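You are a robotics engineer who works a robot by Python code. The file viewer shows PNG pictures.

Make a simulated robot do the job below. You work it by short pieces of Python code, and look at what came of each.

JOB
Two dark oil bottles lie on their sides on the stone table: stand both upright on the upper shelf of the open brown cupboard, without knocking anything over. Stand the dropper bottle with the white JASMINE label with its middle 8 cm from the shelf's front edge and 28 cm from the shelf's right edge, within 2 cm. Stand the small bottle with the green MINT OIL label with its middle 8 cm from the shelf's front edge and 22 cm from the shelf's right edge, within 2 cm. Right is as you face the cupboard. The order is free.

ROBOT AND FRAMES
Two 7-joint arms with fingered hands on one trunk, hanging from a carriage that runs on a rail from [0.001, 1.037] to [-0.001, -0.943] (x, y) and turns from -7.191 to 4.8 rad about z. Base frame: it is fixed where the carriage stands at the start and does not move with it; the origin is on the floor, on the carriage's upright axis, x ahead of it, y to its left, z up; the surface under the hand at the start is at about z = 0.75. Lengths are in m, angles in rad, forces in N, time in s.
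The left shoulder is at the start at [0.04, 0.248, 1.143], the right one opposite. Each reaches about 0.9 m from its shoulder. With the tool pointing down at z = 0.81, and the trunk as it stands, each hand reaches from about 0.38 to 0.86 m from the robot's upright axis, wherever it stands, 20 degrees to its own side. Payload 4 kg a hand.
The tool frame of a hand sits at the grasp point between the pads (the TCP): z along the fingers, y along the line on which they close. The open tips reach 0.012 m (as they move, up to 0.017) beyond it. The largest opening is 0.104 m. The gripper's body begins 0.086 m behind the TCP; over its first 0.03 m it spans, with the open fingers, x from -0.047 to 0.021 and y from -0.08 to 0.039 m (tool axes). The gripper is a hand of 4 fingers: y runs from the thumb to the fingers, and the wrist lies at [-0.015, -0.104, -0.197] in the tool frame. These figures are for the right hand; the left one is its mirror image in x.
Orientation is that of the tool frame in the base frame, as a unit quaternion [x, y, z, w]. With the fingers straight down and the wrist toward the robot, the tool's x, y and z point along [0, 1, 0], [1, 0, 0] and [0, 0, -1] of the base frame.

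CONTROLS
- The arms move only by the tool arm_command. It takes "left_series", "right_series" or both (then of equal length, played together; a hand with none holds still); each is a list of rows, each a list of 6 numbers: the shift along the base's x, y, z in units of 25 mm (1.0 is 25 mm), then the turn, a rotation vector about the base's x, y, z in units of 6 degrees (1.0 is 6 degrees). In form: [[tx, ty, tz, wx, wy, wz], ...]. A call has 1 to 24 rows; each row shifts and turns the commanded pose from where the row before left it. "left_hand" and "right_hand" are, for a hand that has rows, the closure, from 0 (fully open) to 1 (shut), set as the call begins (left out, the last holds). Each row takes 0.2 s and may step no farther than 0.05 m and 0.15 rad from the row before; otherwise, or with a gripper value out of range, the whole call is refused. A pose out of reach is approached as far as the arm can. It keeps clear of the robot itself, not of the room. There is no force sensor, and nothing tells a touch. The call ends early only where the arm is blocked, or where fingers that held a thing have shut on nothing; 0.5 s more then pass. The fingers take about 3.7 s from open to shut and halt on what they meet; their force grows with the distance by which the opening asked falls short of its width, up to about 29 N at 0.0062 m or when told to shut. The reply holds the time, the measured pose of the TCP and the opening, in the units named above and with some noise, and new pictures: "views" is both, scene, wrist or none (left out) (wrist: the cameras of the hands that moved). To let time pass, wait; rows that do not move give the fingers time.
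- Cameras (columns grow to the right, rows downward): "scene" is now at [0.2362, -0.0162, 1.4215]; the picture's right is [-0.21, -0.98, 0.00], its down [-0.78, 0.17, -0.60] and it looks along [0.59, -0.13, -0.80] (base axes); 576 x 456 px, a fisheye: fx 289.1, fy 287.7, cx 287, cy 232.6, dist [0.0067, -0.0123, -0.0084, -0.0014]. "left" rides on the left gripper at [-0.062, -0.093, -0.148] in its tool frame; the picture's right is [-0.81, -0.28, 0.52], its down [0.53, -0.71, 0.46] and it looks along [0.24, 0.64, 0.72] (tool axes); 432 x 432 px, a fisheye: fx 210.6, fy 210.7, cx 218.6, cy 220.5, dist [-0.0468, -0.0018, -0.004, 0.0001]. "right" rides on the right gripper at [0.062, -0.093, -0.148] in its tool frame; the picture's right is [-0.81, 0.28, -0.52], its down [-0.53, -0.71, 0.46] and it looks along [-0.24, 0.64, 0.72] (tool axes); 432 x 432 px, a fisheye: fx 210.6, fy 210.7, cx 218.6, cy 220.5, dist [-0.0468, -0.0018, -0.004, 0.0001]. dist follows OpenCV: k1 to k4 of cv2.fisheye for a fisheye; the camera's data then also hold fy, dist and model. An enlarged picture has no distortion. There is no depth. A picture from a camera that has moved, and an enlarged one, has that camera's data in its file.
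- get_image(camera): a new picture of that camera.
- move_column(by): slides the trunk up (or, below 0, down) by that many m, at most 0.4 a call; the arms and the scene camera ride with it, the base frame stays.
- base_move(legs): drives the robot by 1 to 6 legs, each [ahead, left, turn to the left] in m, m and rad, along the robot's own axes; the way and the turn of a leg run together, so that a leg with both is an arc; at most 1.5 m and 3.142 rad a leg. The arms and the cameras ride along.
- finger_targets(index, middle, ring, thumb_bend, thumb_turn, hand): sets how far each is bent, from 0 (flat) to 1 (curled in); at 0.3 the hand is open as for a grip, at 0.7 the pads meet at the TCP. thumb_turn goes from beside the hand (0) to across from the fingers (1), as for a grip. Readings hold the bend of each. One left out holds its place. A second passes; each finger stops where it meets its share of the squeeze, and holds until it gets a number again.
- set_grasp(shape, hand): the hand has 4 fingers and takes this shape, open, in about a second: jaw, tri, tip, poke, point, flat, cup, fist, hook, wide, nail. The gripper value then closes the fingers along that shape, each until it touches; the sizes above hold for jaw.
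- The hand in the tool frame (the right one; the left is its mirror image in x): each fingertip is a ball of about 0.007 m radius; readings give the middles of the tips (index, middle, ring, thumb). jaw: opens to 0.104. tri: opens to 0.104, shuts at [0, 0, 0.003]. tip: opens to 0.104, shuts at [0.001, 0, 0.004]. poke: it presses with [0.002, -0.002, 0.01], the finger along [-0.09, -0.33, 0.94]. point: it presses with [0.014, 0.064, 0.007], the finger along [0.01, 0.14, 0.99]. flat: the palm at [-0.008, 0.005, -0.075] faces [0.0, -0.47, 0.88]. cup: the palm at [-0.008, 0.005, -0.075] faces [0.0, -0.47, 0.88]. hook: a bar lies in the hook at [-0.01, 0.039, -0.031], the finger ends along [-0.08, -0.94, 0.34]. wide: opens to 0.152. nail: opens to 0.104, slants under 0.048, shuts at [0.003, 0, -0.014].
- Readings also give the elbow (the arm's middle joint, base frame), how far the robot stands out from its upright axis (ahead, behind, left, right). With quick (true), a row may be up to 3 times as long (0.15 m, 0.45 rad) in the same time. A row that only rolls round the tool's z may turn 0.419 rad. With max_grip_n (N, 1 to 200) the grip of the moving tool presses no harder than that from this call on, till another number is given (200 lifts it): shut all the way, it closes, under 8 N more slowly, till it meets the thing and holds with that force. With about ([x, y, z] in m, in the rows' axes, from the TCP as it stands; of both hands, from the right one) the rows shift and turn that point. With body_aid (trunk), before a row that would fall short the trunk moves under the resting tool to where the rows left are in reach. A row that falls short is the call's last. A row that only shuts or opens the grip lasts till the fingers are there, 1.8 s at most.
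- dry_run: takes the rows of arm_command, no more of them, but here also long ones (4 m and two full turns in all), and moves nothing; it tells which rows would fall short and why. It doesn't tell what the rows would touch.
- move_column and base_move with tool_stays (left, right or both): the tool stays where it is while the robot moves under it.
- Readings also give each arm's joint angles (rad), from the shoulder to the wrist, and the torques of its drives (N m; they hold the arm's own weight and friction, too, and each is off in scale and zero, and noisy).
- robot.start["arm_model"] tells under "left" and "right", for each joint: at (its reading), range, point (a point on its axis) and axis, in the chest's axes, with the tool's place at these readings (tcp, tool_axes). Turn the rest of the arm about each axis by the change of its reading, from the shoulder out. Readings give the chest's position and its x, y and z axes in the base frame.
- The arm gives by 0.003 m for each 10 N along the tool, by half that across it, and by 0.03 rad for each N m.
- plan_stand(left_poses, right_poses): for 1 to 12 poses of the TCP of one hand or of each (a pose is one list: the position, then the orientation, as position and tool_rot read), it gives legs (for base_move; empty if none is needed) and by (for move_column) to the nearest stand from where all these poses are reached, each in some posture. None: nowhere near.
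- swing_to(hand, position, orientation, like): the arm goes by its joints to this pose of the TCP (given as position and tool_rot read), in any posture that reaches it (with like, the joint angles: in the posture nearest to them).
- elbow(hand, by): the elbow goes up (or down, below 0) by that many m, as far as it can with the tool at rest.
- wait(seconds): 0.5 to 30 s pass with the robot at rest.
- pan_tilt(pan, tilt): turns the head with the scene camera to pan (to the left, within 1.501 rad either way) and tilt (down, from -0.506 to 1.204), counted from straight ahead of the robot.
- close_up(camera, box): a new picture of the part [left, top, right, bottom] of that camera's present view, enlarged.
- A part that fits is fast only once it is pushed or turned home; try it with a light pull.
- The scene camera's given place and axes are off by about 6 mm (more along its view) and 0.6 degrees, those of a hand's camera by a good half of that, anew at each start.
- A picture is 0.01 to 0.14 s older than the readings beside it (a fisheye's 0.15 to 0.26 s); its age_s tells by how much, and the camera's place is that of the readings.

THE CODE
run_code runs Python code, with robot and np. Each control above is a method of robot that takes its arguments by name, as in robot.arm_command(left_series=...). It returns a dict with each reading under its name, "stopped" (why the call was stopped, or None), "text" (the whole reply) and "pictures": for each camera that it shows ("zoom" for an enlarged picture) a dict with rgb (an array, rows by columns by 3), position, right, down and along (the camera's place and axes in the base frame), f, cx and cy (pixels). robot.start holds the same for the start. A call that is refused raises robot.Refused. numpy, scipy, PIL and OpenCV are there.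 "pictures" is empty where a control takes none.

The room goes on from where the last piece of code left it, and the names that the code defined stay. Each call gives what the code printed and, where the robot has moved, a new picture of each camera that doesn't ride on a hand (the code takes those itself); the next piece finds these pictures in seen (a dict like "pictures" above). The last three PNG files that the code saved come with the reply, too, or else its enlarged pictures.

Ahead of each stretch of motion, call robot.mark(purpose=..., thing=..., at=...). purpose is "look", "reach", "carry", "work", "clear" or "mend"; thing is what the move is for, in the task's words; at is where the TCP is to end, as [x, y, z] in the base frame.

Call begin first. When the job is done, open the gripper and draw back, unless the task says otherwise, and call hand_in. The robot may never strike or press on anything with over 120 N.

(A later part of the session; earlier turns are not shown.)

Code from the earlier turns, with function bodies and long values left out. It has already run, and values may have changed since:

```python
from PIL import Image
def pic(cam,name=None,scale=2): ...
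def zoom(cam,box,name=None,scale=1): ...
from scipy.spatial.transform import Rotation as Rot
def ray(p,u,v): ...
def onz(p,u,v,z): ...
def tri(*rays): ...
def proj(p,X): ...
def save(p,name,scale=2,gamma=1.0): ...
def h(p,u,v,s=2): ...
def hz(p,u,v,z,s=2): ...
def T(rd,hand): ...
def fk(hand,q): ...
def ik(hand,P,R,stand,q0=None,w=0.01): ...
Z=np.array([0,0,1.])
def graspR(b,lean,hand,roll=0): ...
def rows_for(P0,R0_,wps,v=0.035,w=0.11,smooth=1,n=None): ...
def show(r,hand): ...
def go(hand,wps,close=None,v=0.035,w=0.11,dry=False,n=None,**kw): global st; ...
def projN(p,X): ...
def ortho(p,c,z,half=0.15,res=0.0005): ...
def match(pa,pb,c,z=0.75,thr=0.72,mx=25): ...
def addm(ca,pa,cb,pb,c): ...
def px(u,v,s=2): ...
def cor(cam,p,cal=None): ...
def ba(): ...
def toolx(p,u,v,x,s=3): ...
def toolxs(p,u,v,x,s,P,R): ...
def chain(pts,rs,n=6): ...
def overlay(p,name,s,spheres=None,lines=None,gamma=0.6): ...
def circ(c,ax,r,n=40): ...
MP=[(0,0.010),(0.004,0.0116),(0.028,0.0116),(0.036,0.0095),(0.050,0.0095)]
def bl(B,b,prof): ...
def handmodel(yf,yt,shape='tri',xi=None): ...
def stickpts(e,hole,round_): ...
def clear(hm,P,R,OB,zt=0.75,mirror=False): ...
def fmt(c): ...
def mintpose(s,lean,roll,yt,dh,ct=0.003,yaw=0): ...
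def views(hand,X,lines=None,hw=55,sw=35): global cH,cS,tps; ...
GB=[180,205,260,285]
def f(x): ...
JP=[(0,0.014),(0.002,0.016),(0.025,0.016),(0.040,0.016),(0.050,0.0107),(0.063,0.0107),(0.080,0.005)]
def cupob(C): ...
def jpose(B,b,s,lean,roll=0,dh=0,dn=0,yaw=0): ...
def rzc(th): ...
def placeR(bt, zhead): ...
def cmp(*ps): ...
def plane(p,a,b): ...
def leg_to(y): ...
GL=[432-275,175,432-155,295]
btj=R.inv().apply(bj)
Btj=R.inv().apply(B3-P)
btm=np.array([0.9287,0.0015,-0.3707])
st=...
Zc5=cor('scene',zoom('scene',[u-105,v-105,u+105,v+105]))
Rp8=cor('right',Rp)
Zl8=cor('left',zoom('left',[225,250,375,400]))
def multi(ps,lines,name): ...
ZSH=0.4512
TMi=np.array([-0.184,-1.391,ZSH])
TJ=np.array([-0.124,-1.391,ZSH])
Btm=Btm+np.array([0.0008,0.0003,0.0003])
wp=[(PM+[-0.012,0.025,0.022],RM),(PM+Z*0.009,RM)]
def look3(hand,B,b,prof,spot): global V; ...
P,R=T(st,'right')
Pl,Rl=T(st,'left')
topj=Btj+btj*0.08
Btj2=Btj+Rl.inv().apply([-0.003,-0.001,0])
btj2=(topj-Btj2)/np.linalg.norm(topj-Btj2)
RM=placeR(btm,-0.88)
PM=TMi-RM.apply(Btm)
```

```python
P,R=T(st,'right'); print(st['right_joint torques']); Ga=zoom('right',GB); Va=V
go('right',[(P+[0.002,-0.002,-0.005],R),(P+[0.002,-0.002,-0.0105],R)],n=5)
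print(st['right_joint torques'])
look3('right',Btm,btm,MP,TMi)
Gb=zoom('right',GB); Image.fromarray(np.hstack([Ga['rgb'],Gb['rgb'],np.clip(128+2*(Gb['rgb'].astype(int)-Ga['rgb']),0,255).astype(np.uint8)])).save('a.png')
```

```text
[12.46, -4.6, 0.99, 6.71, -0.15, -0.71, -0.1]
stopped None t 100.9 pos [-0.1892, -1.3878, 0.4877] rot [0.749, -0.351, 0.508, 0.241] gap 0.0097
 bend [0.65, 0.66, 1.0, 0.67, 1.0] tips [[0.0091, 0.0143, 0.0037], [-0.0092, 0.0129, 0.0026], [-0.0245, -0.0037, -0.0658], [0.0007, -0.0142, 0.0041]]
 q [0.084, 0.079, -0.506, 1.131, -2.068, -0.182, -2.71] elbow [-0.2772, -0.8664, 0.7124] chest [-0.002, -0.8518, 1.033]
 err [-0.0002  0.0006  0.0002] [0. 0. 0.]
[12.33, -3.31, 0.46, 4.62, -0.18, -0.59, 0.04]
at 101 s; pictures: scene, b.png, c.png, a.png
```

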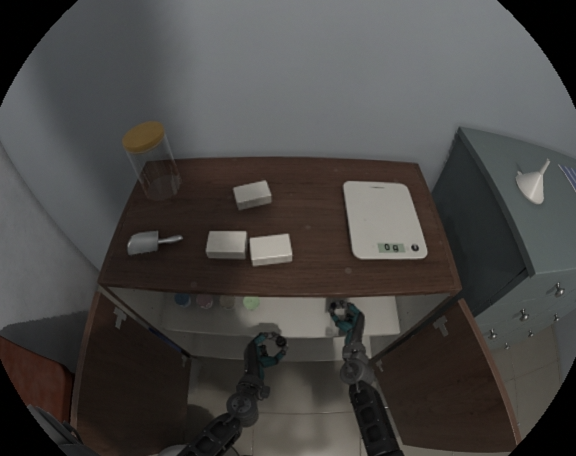

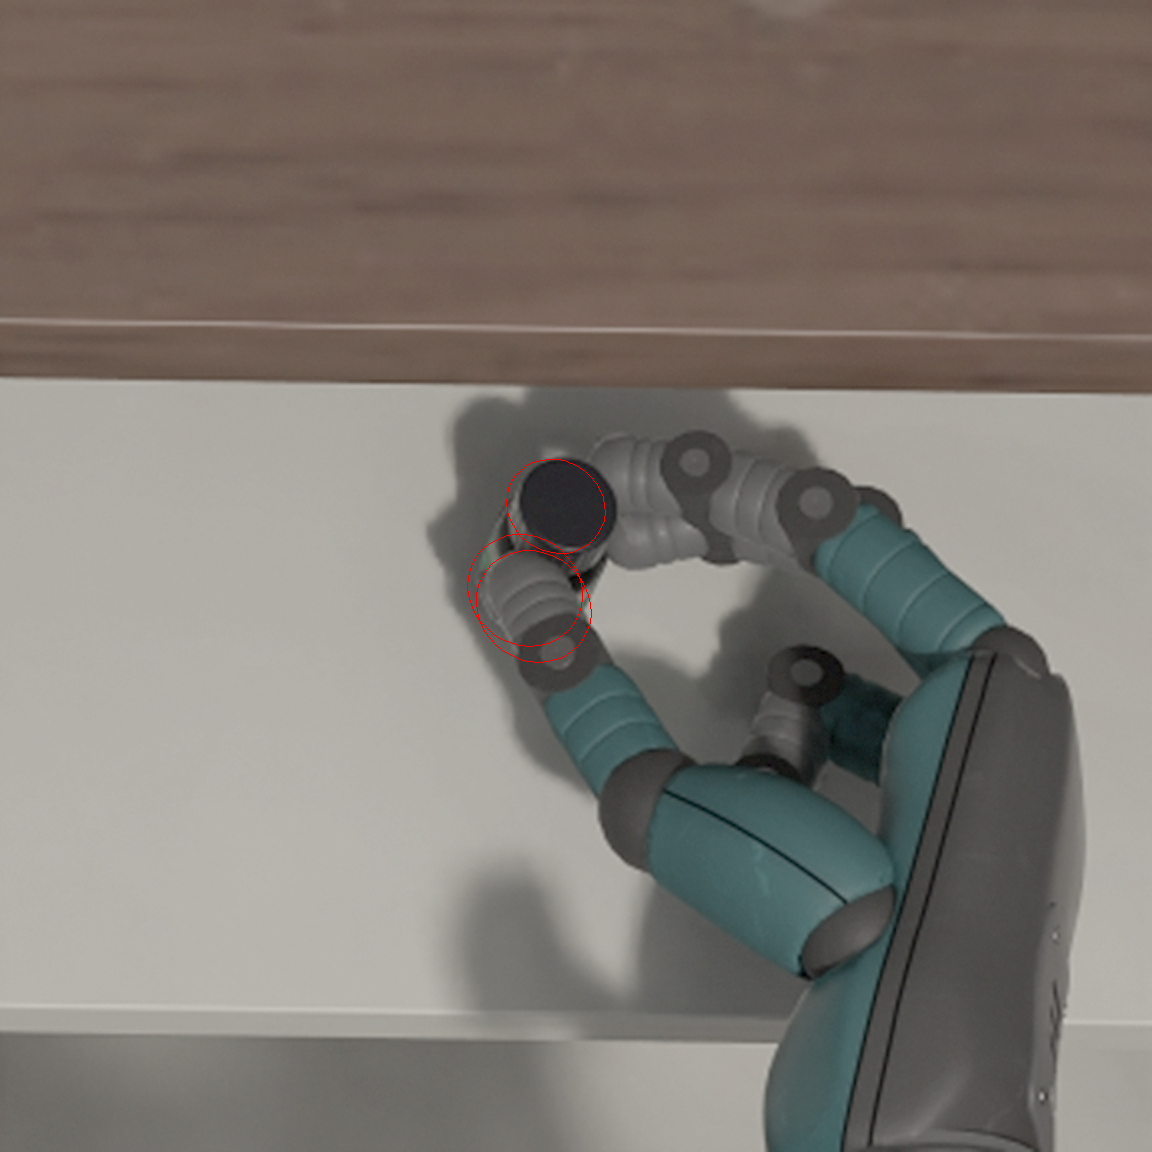

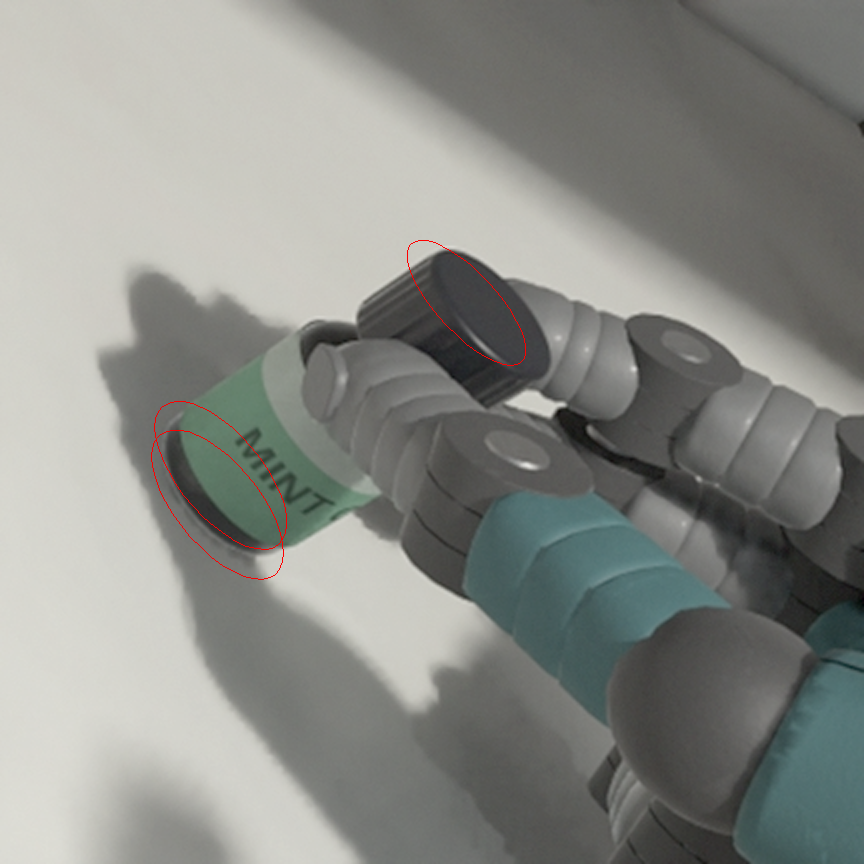

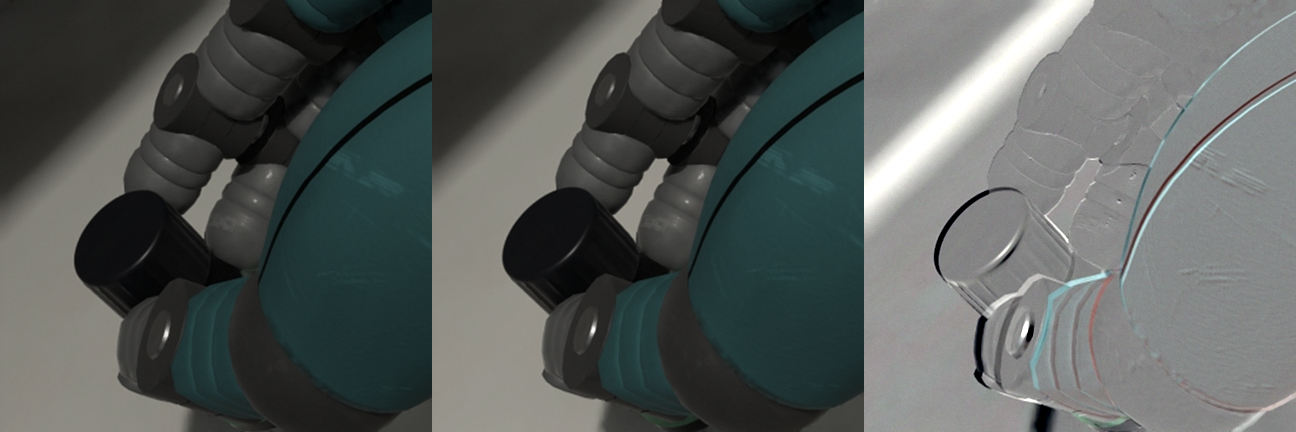

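```python
robot.mark(purpose='clear',thing='small bottle with the green MINT OIL label',at=[-0.27,-1.25,0.53])
st=robot.arm_command(right_series=[[0]*6],right_hand=0.52); show(st,'right')
look3('right',None,btm,MP,TMi)
```

```text
stopped None t 102.2 pos [-0.189, -1.3874, 0.4872] rot [0.749, -0.351, 0.508, 0.241] gap 0.0503
 bend [0.51, 0.51, 0.95, 0.51, 1.0] tips [[0.0093, 0.0321, 0.0037], [-0.0083, 0.0324, 0.0032], [-0.025, -0.0079, -0.0561], [-0.0006, -0.0327, 0.0033]]
 q [0.084, 0.079, -0.506, 1.131, -2.068, -0.182, -2.71] elbow [-0.2772, -0.8664, 0.7124] chest [-0.002, -0.8517, 1.033]
at 102 s; pictures: scene, a.png, b.png, c.png
```

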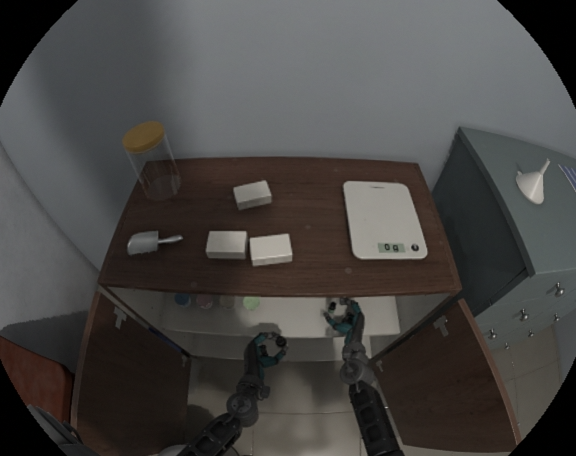

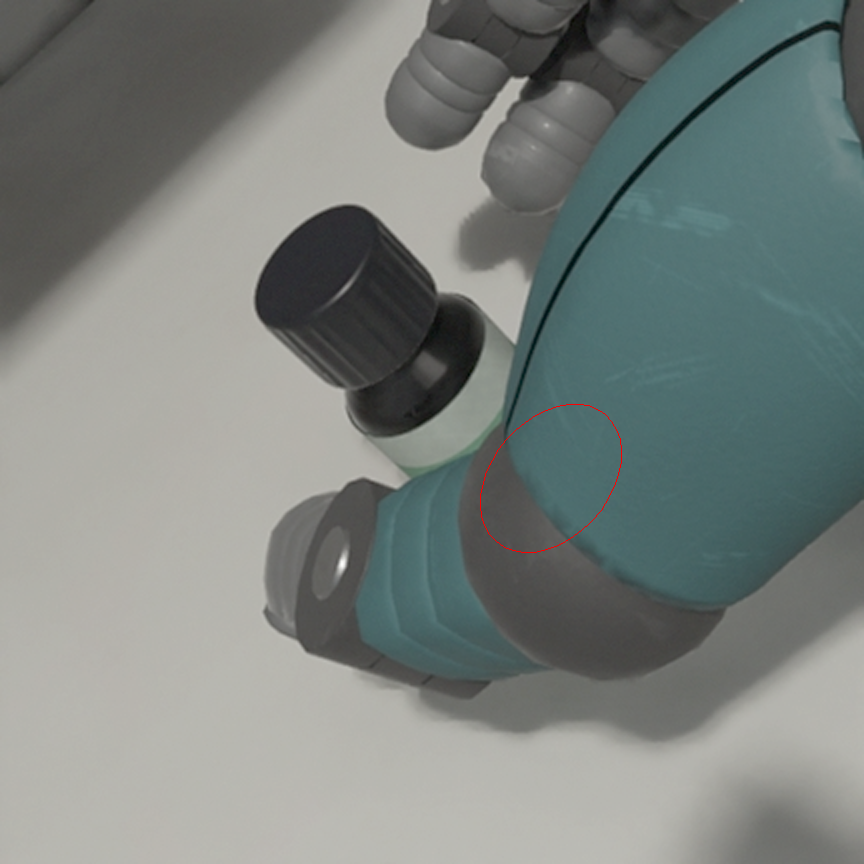

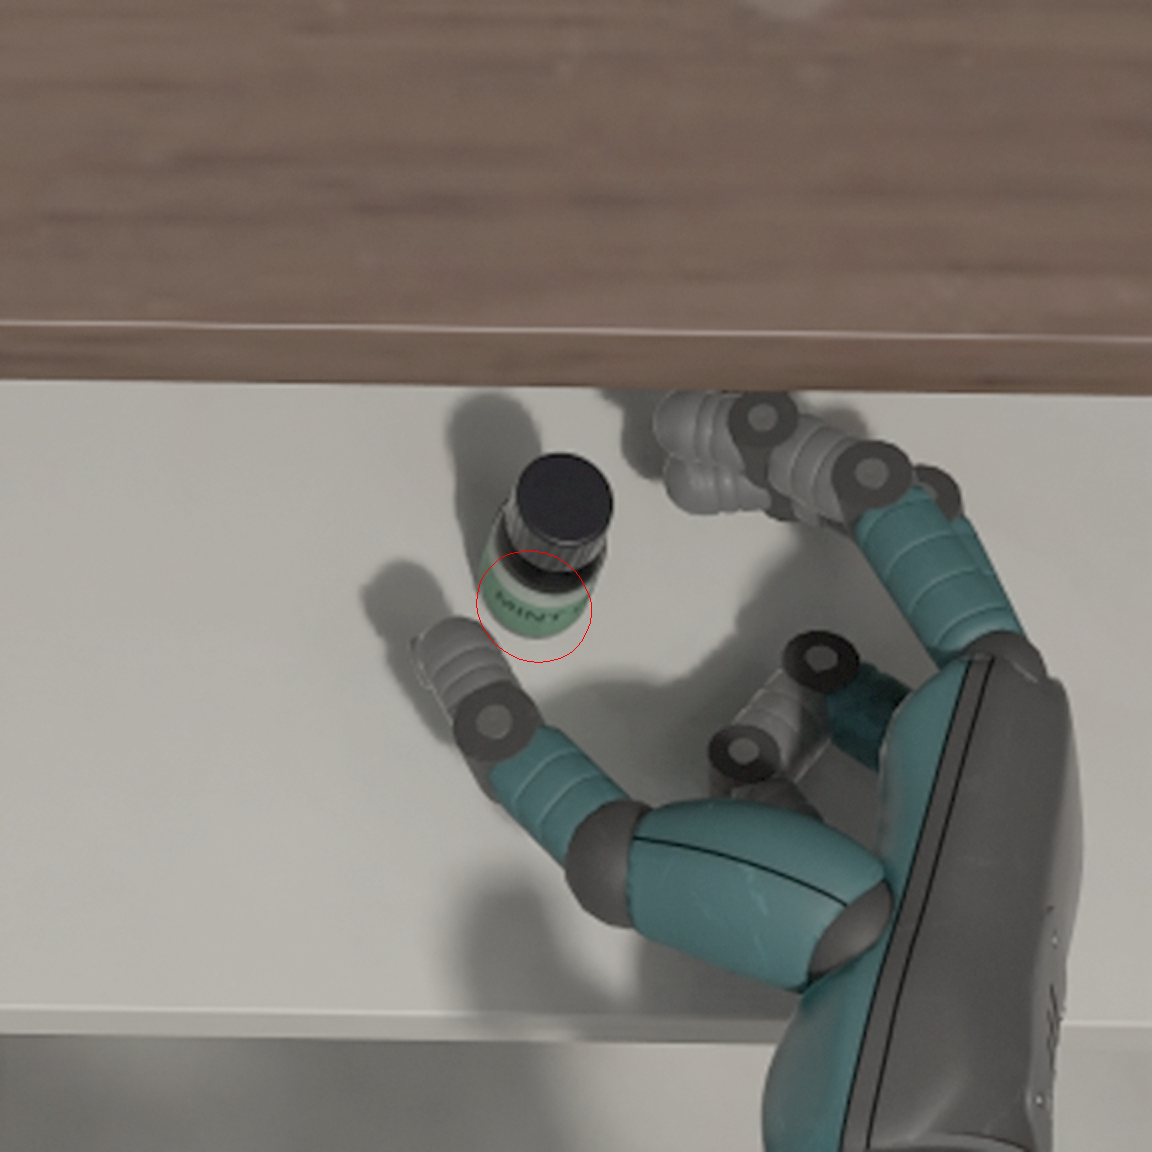

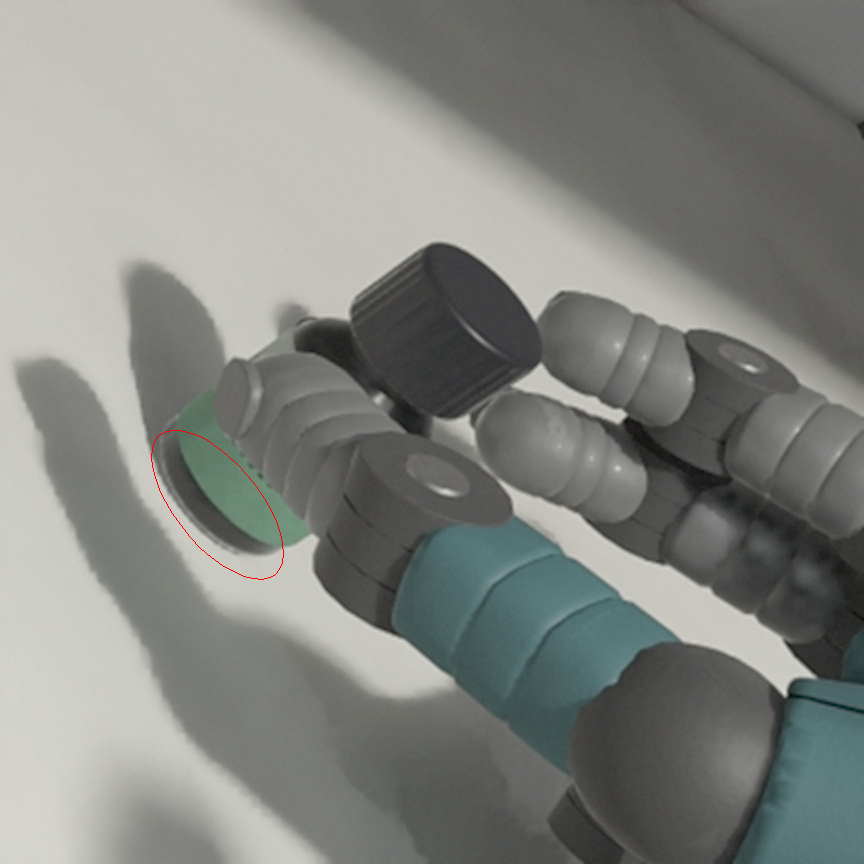

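```python
def safe_go(hand,wp,**k):
    kk={a:b for a,b in k.items() if a in('v','w','n')}
    d=robot.dry_run(**{hand+'_series':rows_for(*T(st,hand),wp,**kk)})['text']
    if not d.startswith('every'): raise RuntimeError(d)
    go(hand,wp,**k)
P,R=T(st,'right')
safe_go('right',[(P+[-0.032,0.0385,0.015],R),(np.array([-0.26,-1.23,0.535]),R)],v=0.018)
RJ=placeR(btj2,-2.62); PJ=TJ-RJ.apply(Btj2); print(PJ)
OS={'mint':np.vstack([circ([-0.184,-1.394,z],Z,0.0116) for z in np.linspace(0.452,0.502,8)]),'candle':circ([0.062,-1.409,0.486],Z,0.025)}
print(fmt(clear(handmodel(0.038,-0.038),PJ,RJ,OS,ZSH,mirror=True)))
robot.mark(purpose='carry',thing='dropper bottle with the white JASMINE label',at=list(map(float,PJ)))
safe_go('left',[(PJ+[0.02,0.025,0.022],RJ),(PJ+Z*0.009,RJ)],v=0.018)
look3('left',Btj2,btj2,JP,TJ)
```

```text
stopped None t 105.1 pos [-0.2594, -1.2276, 0.5371] rot [0.749, -0.351, 0.508, 0.241] gap 0.0505
 bend [0.51, 0.51, 0.95, 0.51, 1.0] tips [[0.0093, 0.0321, 0.0037], [-0.0083, 0.0324, 0.0032], [-0.025, -0.0079, -0.0561], [-0.0006, -0.0327, 0.0033]]
 q [-0.426, 0.333, -0.298, 1.744, -2.025, -0.066, -2.733] elbow [-0.3152, -0.6935, 0.7394] chest [-0.0019, -0.8518, 1.033]
 err [0.0006 0.0024 0.0021] [0. 0. 0.]
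[-0.1198 -1.3877  0.4794]
mint:38.5 candle:66.1 table:9.0
stopped None t 107.5 pos [-0.1211, -1.3869, 0.4889] rot [0.84, 0.218, -0.481, 0.128] gap 0.023
 bend [0.61, 0.62, 1.0, 0.61, 1.0] tips [[-0.0084, 0.0182, 0.004], [0.0092, 0.0185, 0.0031], [0.0256, -0.003, -0.0644], [0.0002, -0.0203, 0.0025]]
 q [-0.051, -0.021, -0.431, 1.311, -1.246, -0.386, 2.571] elbow [0.2011, -0.9664, 0.707] chest [-0.0019, -0.8517, 1.0329]
 err [-0.0013  0.0008  0.0005] [ 0.2232  0.139  -0.2809]
at 107 s; pictures: scene, a.png, b.png, c.png
```

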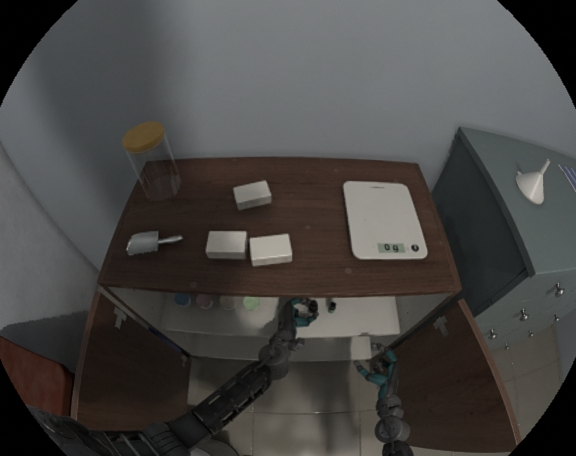

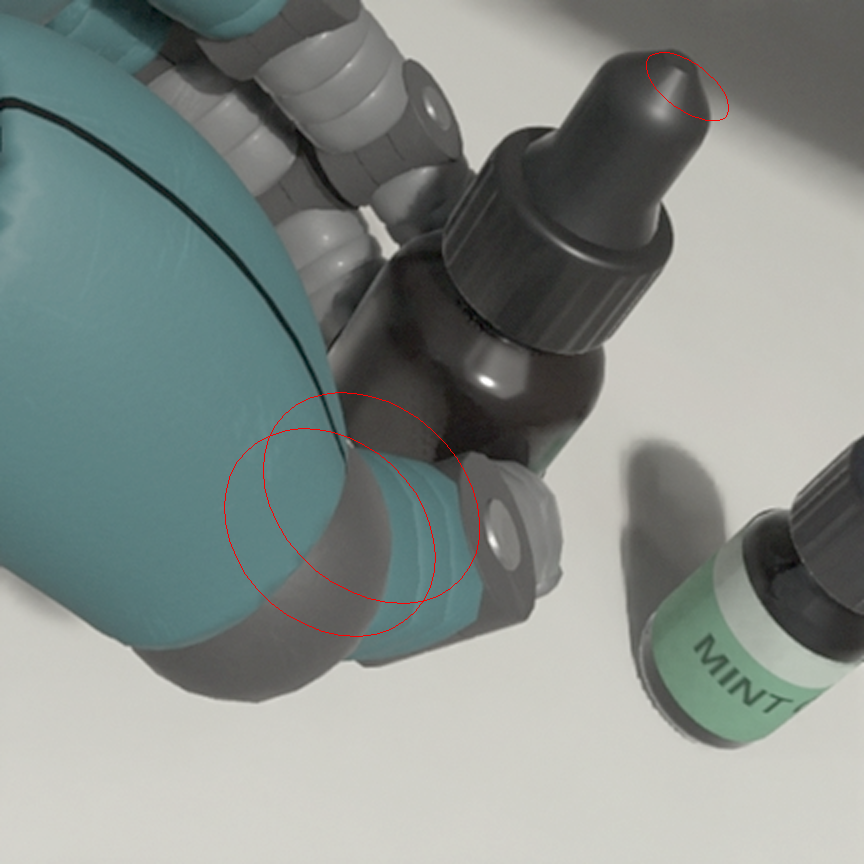

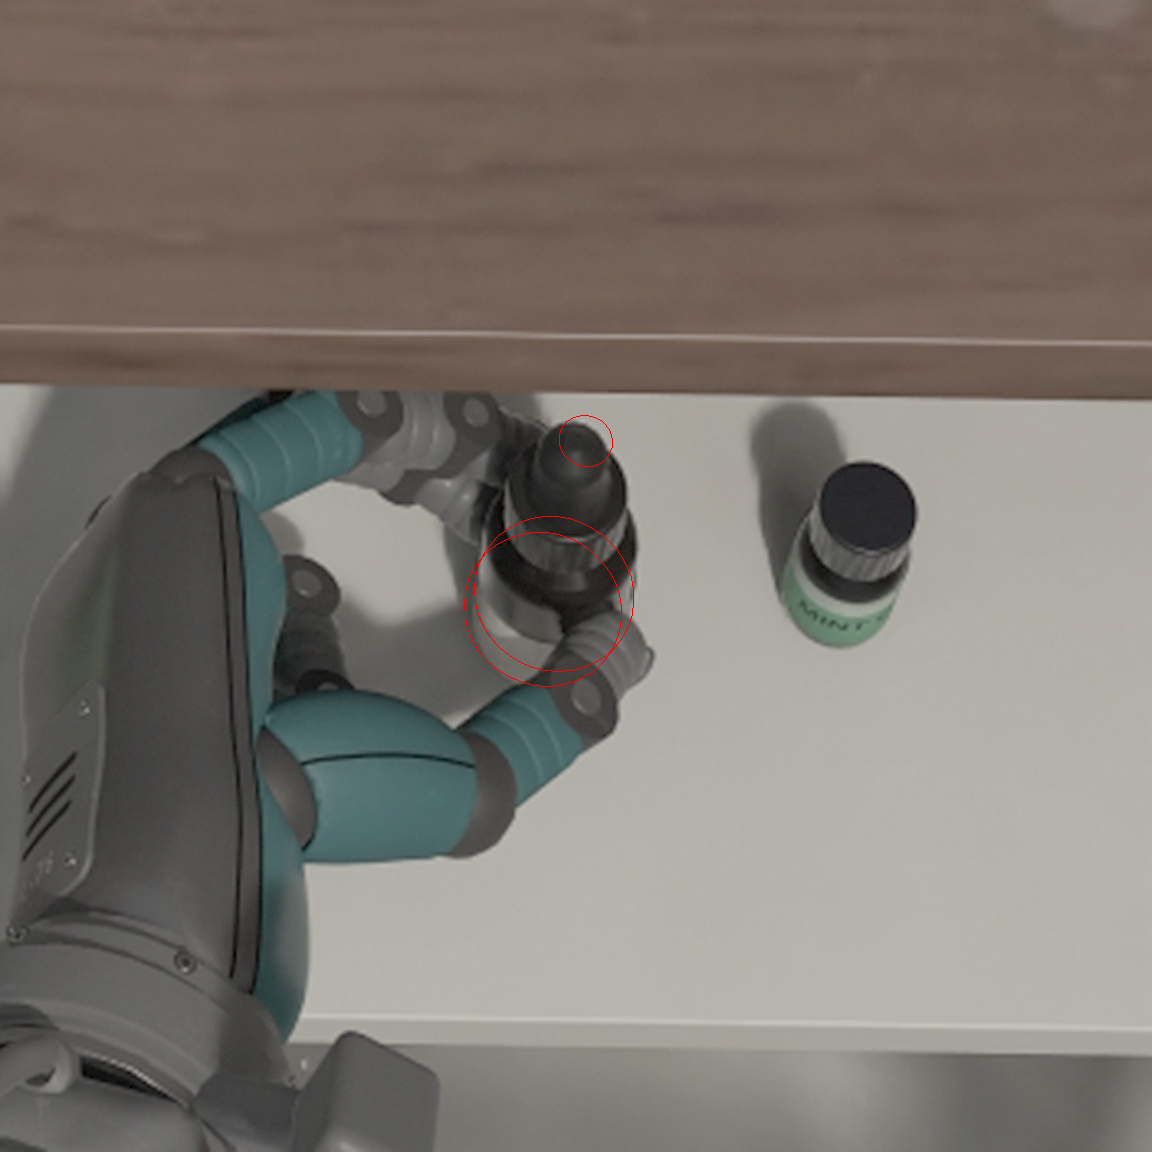

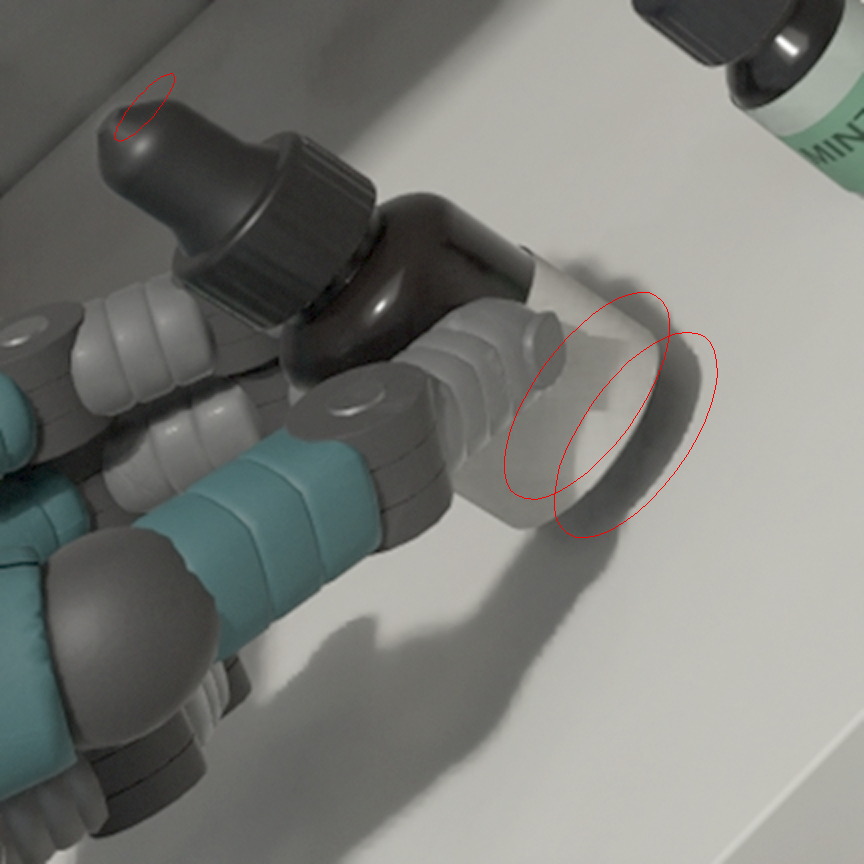

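```python
P,R=T(st,'left'); print(st['left_joint torques']); Ga=zoom('left',GL)
safe_go('left',[(P+[0,-0.001,-0.005],R),(P+[0,-0.001,-0.0098],R)],n=5)
print(st['left_joint torques'])
look3('left',Btj2,btj2,JP,TJ)
Gb=zoom('left',GL); Image.fromarray(np.hstack([Ga['rgb'],Gb['rgb'],np.clip(128+2*(Gb['rgb'].astype(int)-Ga['rgb']),0,255).astype(np.uint8)])).save('a.png')
```

```text
[8.32, -3.36, -2.79, 9.65, -0.19, 0.22, 0.12]
stopped None t 108.7 pos [-0.1207, -1.3885, 0.4799] rot [0.84, 0.218, -0.481, 0.128] gap 0.023
 bend [0.62, 0.62, 1.0, 0.61, 1.0] tips [[-0.0084, 0.0182, 0.004], [0.0092, 0.0185, 0.0031], [0.0256, -0.003, -0.0644], [0.0002, -0.0203, 0.0025]]
 q [-0.037, -0.028, -0.426, 1.265, -1.318, -0.374, 2.646] elbow [0.1992, -0.969, 0.707] chest [-0.0019, -0.8517, 1.0329]
 err [ 0.0004 -0.0006  0.0008] [0. 0. 0.]
[7.25, -2.7, -2.55, 8.05, -0.05, 0.13, 0.01]
at 109 s; pictures: scene, b.png, c.png, a.png
```

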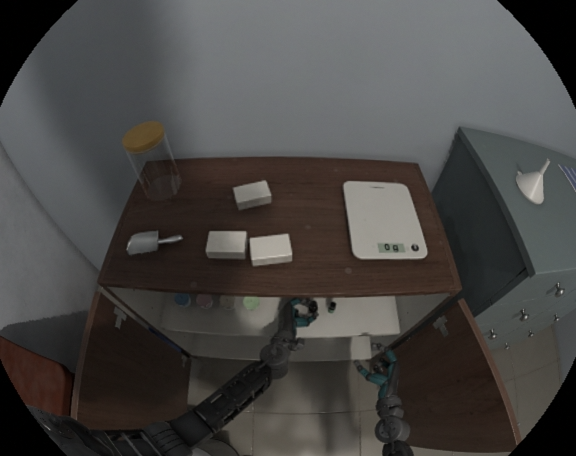

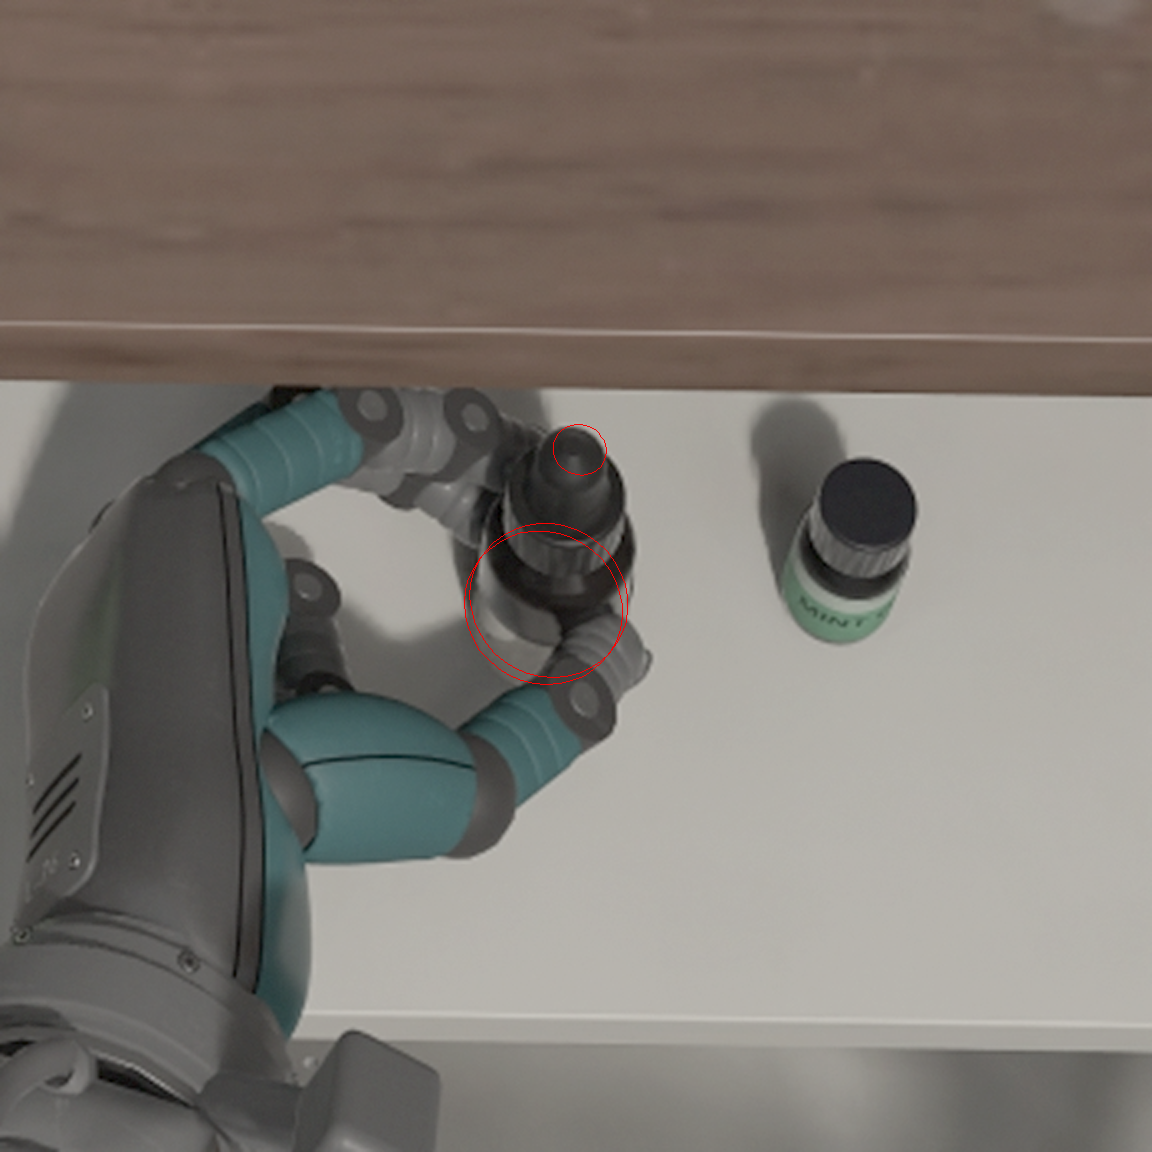

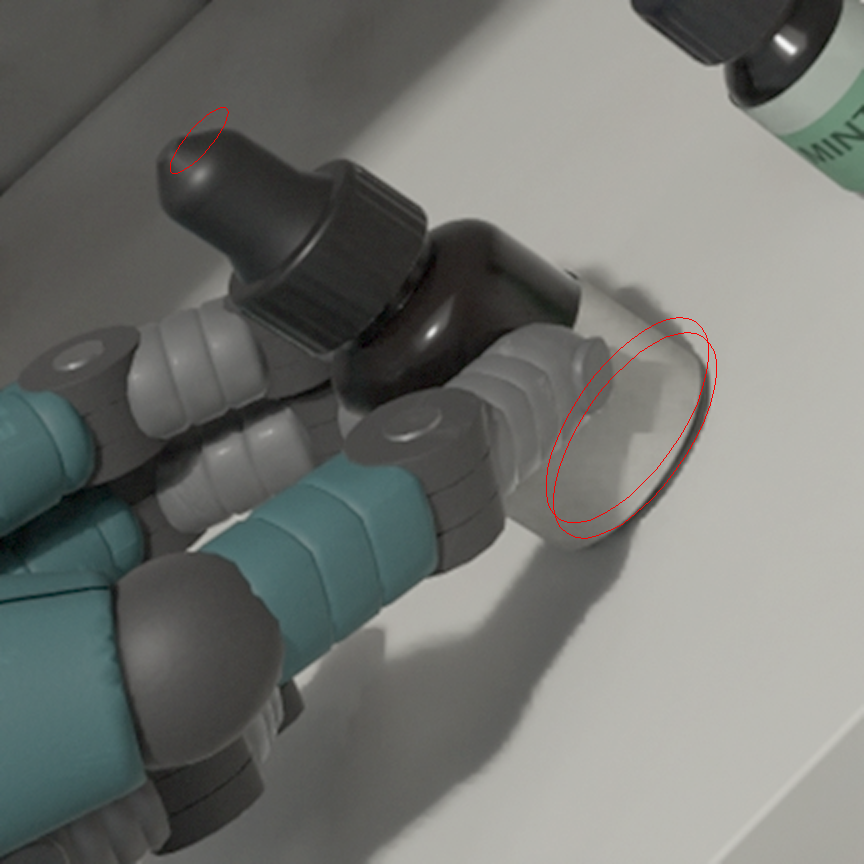

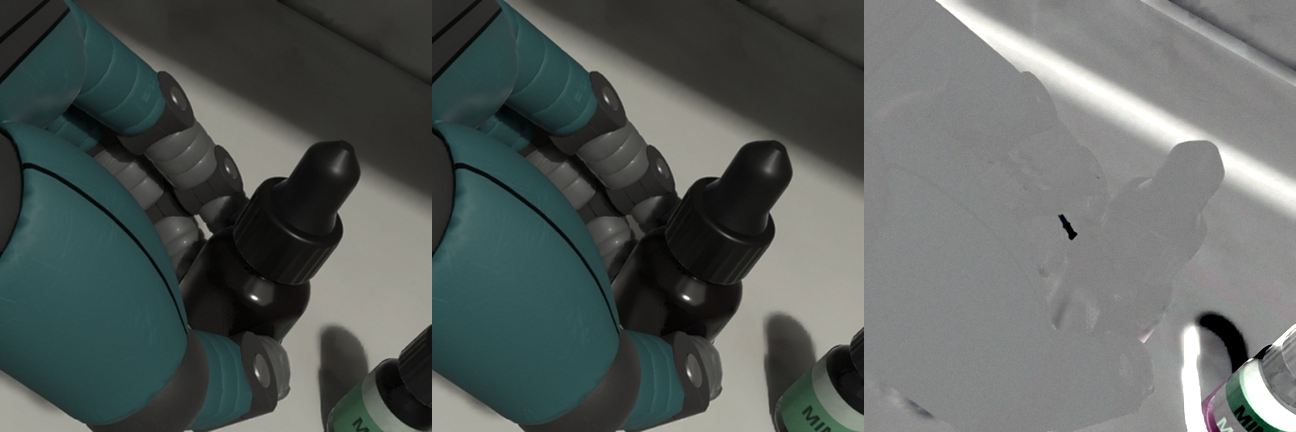

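```python
P,R=T(st,'left')
go('left',[(P+[0,0,-0.0026],R)],n=2)
print(st['left_joint torques'])
look3('left',Btj2,btj2,JP,TJ)
Gb=zoom('left',GL); Image.fromarray(np.hstack([Ga['rgb'],Gb['rgb'],np.clip(128+2*(Gb['rgb'].astype(int)-Ga['rgb']),0,255).astype(np.uint8)])).save('a.png')
```

```text
stopped None t 109.3 pos [-0.1208, -1.3891, 0.4789] rot [0.839, 0.218, -0.481, 0.129] gap 0.0232
 bend [0.62, 0.62, 1.0, 0.61, 1.0] tips [[-0.0084, 0.0182, 0.004], [0.0093, 0.018, 0.0034], [0.0256, -0.003, -0.0644], [-0.0011, -0.0199, 0.0031]]
 q [-0.037, -0.028, -0.428, 1.262, -1.332, -0.372, 2.662] elbow [0.1992, -0.969, 0.707] chest [-0.002, -0.852, 1.033]
 err [-0.0001 -0.0006  0.0016] [-0.1109  0.0301  0.0801]
[5.77, -2.01, -2.84, 6.29, 0.09, 0.07, -0.07]
at 109 s; pictures: scene, b.png, c.png, a.png
```

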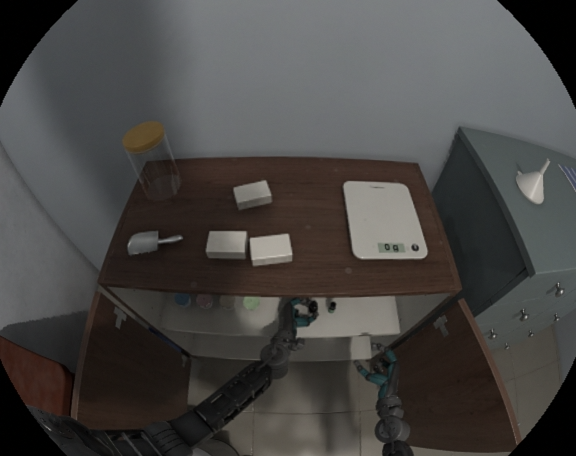

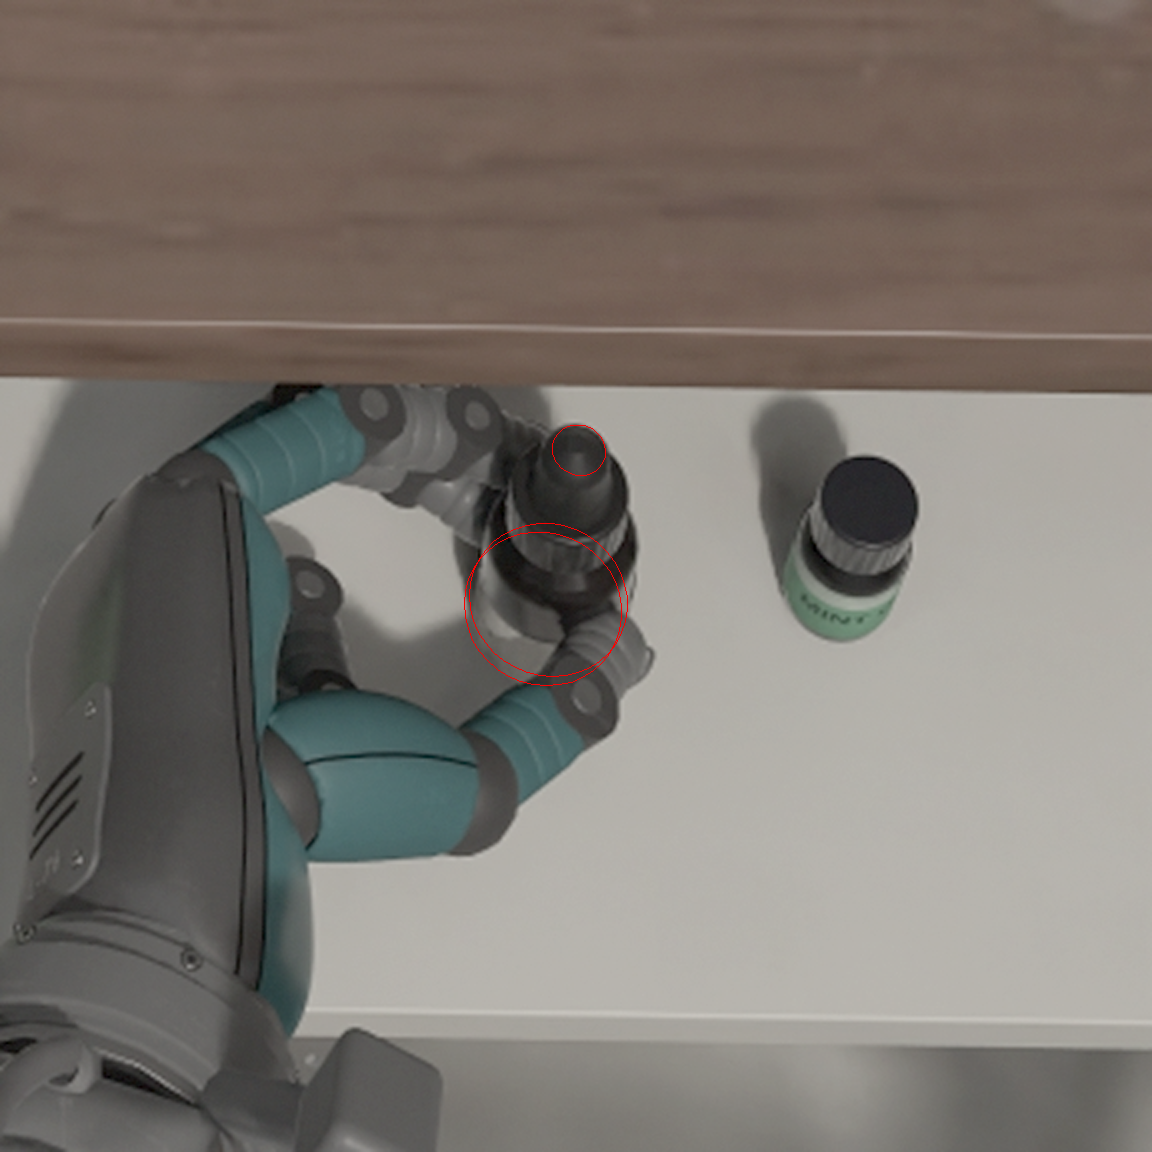

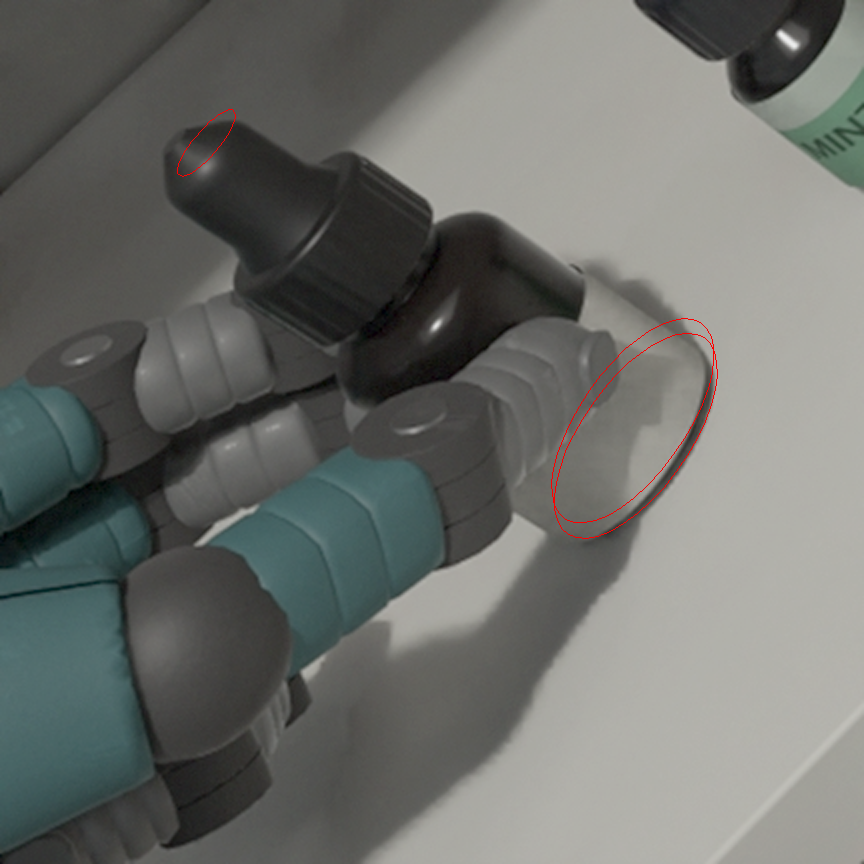

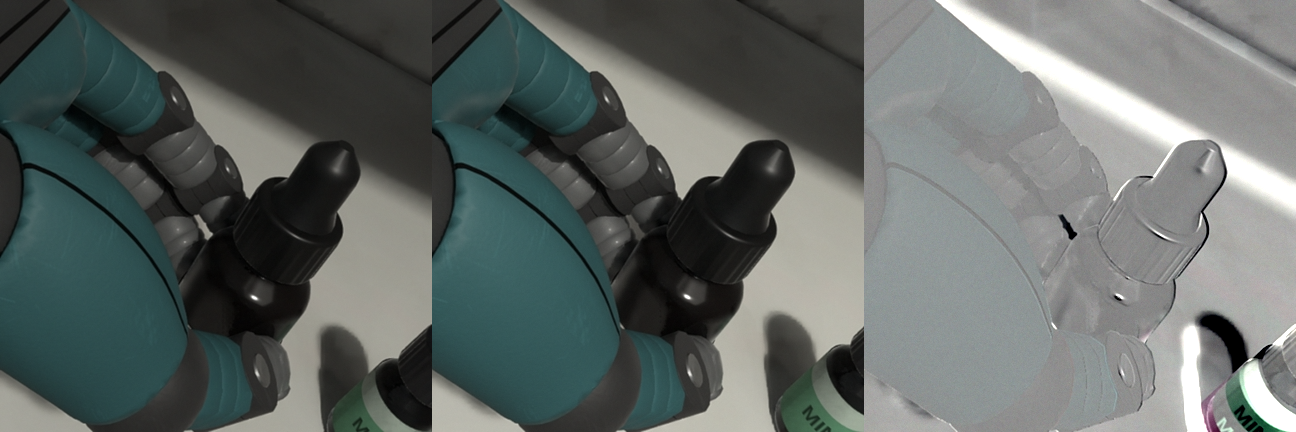

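```python
robot.mark(purpose='clear',thing='dropper bottle with the white JASMINE label',at=[-0.04,-1.23,0.53])
st=robot.arm_command(left_series=[[0]*6],left_hand=0.42); show(st,'left')
look3('left',None,btj2,JP,TJ)
P,R=T(st,'left'); Rend=rzc(0.08)*R
wp=[(P+[0.039,0.0225,0.018],R),(np.array([-0.04,-1.23,0.53]),Rend)]
rows=rows_for(P,R,wp,v=0.018); q=st['left_joint angles']
OS['jas']=np.vstack([circ([-0.125,-1.393,z],Z,0.016 if z<0.498 else 0.011) for z in np.linspace(0.452,0.535,14)])
for r_ in rows:
    P=P+np.array(r_[:3])*0.025; R=Rot.from_rotvec(np.array(r_[3:])*np.radians(6))*R
    q,e1,e2,pts=ik('left',P,R,(-0.852,-1.863,1.033),q); print(pts[3],fmt(clear(handmodel(0.037,-0.037),P,R,OS,ZSH,mirror=True)))
```

```text
stopped None t 110.7 pos [-0.1196, -1.3888, 0.4764] rot [0.84, 0.219, -0.48, 0.128] gap 0.0596
 bend [0.47, 0.47, 0.95, 0.48, 1.0] tips [[-0.0092, 0.0369, 0.0037], [0.0077, 0.0374, 0.0041], [0.0247, -0.0066, -0.0565], [-0.0004, -0.0379, 0.0036]]
 q [-0.033, -0.028, -0.428, 1.253, -1.335, -0.372, 2.665] elbow [0.1979, -0.9703, 0.708] chest [-0.002, -0.8518, 1.0329]
[ 0.2069 -0.9657  0.7077] mint:46.1 candle:60.2 jas:13.6 table:9.2
[ 0.2222 -0.9544  0.7072] mint:62.4 candle:51.2 jas:19.8 table:15.8
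[ 0.2381 -0.9443  0.7078] mint:78.8 candle:45.4 jas:30.5 table:22.3
[ 0.2467 -0.9299  0.7093] mint:93.0 candle:52.0 jas:37.3 table:27.2
[ 0.2528 -0.9141  0.7117] mint:107.2 candle:61.5 jas:46.0 table:31.5
[ 0.2587 -0.8986  0.7149] mint:116.3 candle:67.2 jas:57.9 table:35.8
[ 0.2643 -0.8834  0.719 ] mint:127.1 candle:75.7 jas:71.7 table:40.1
[ 0.2699 -0.8687  0.7238] mint:139.1 candle:86.3 jas:86.8 table:44.4
[ 0.2757 -0.8545  0.7293] mint:152.3 candle:98.6 jas:102.5 table:48.7
[ 0.2816 -0.841   0.7354] mint:166.2 candle:112.2 jas:118.9 table:53.0
[ 0.2879 -0.8283  0.7422] mint:180.8 candle:126.7 jas:135.5 table:57.3
[ 0.2911 -0.8222  0.7457] mint:188.3 candle:134.2 jas:143.7 table:59.5
at 111 s; pictures: scene, a.png, b.png, c.png
```

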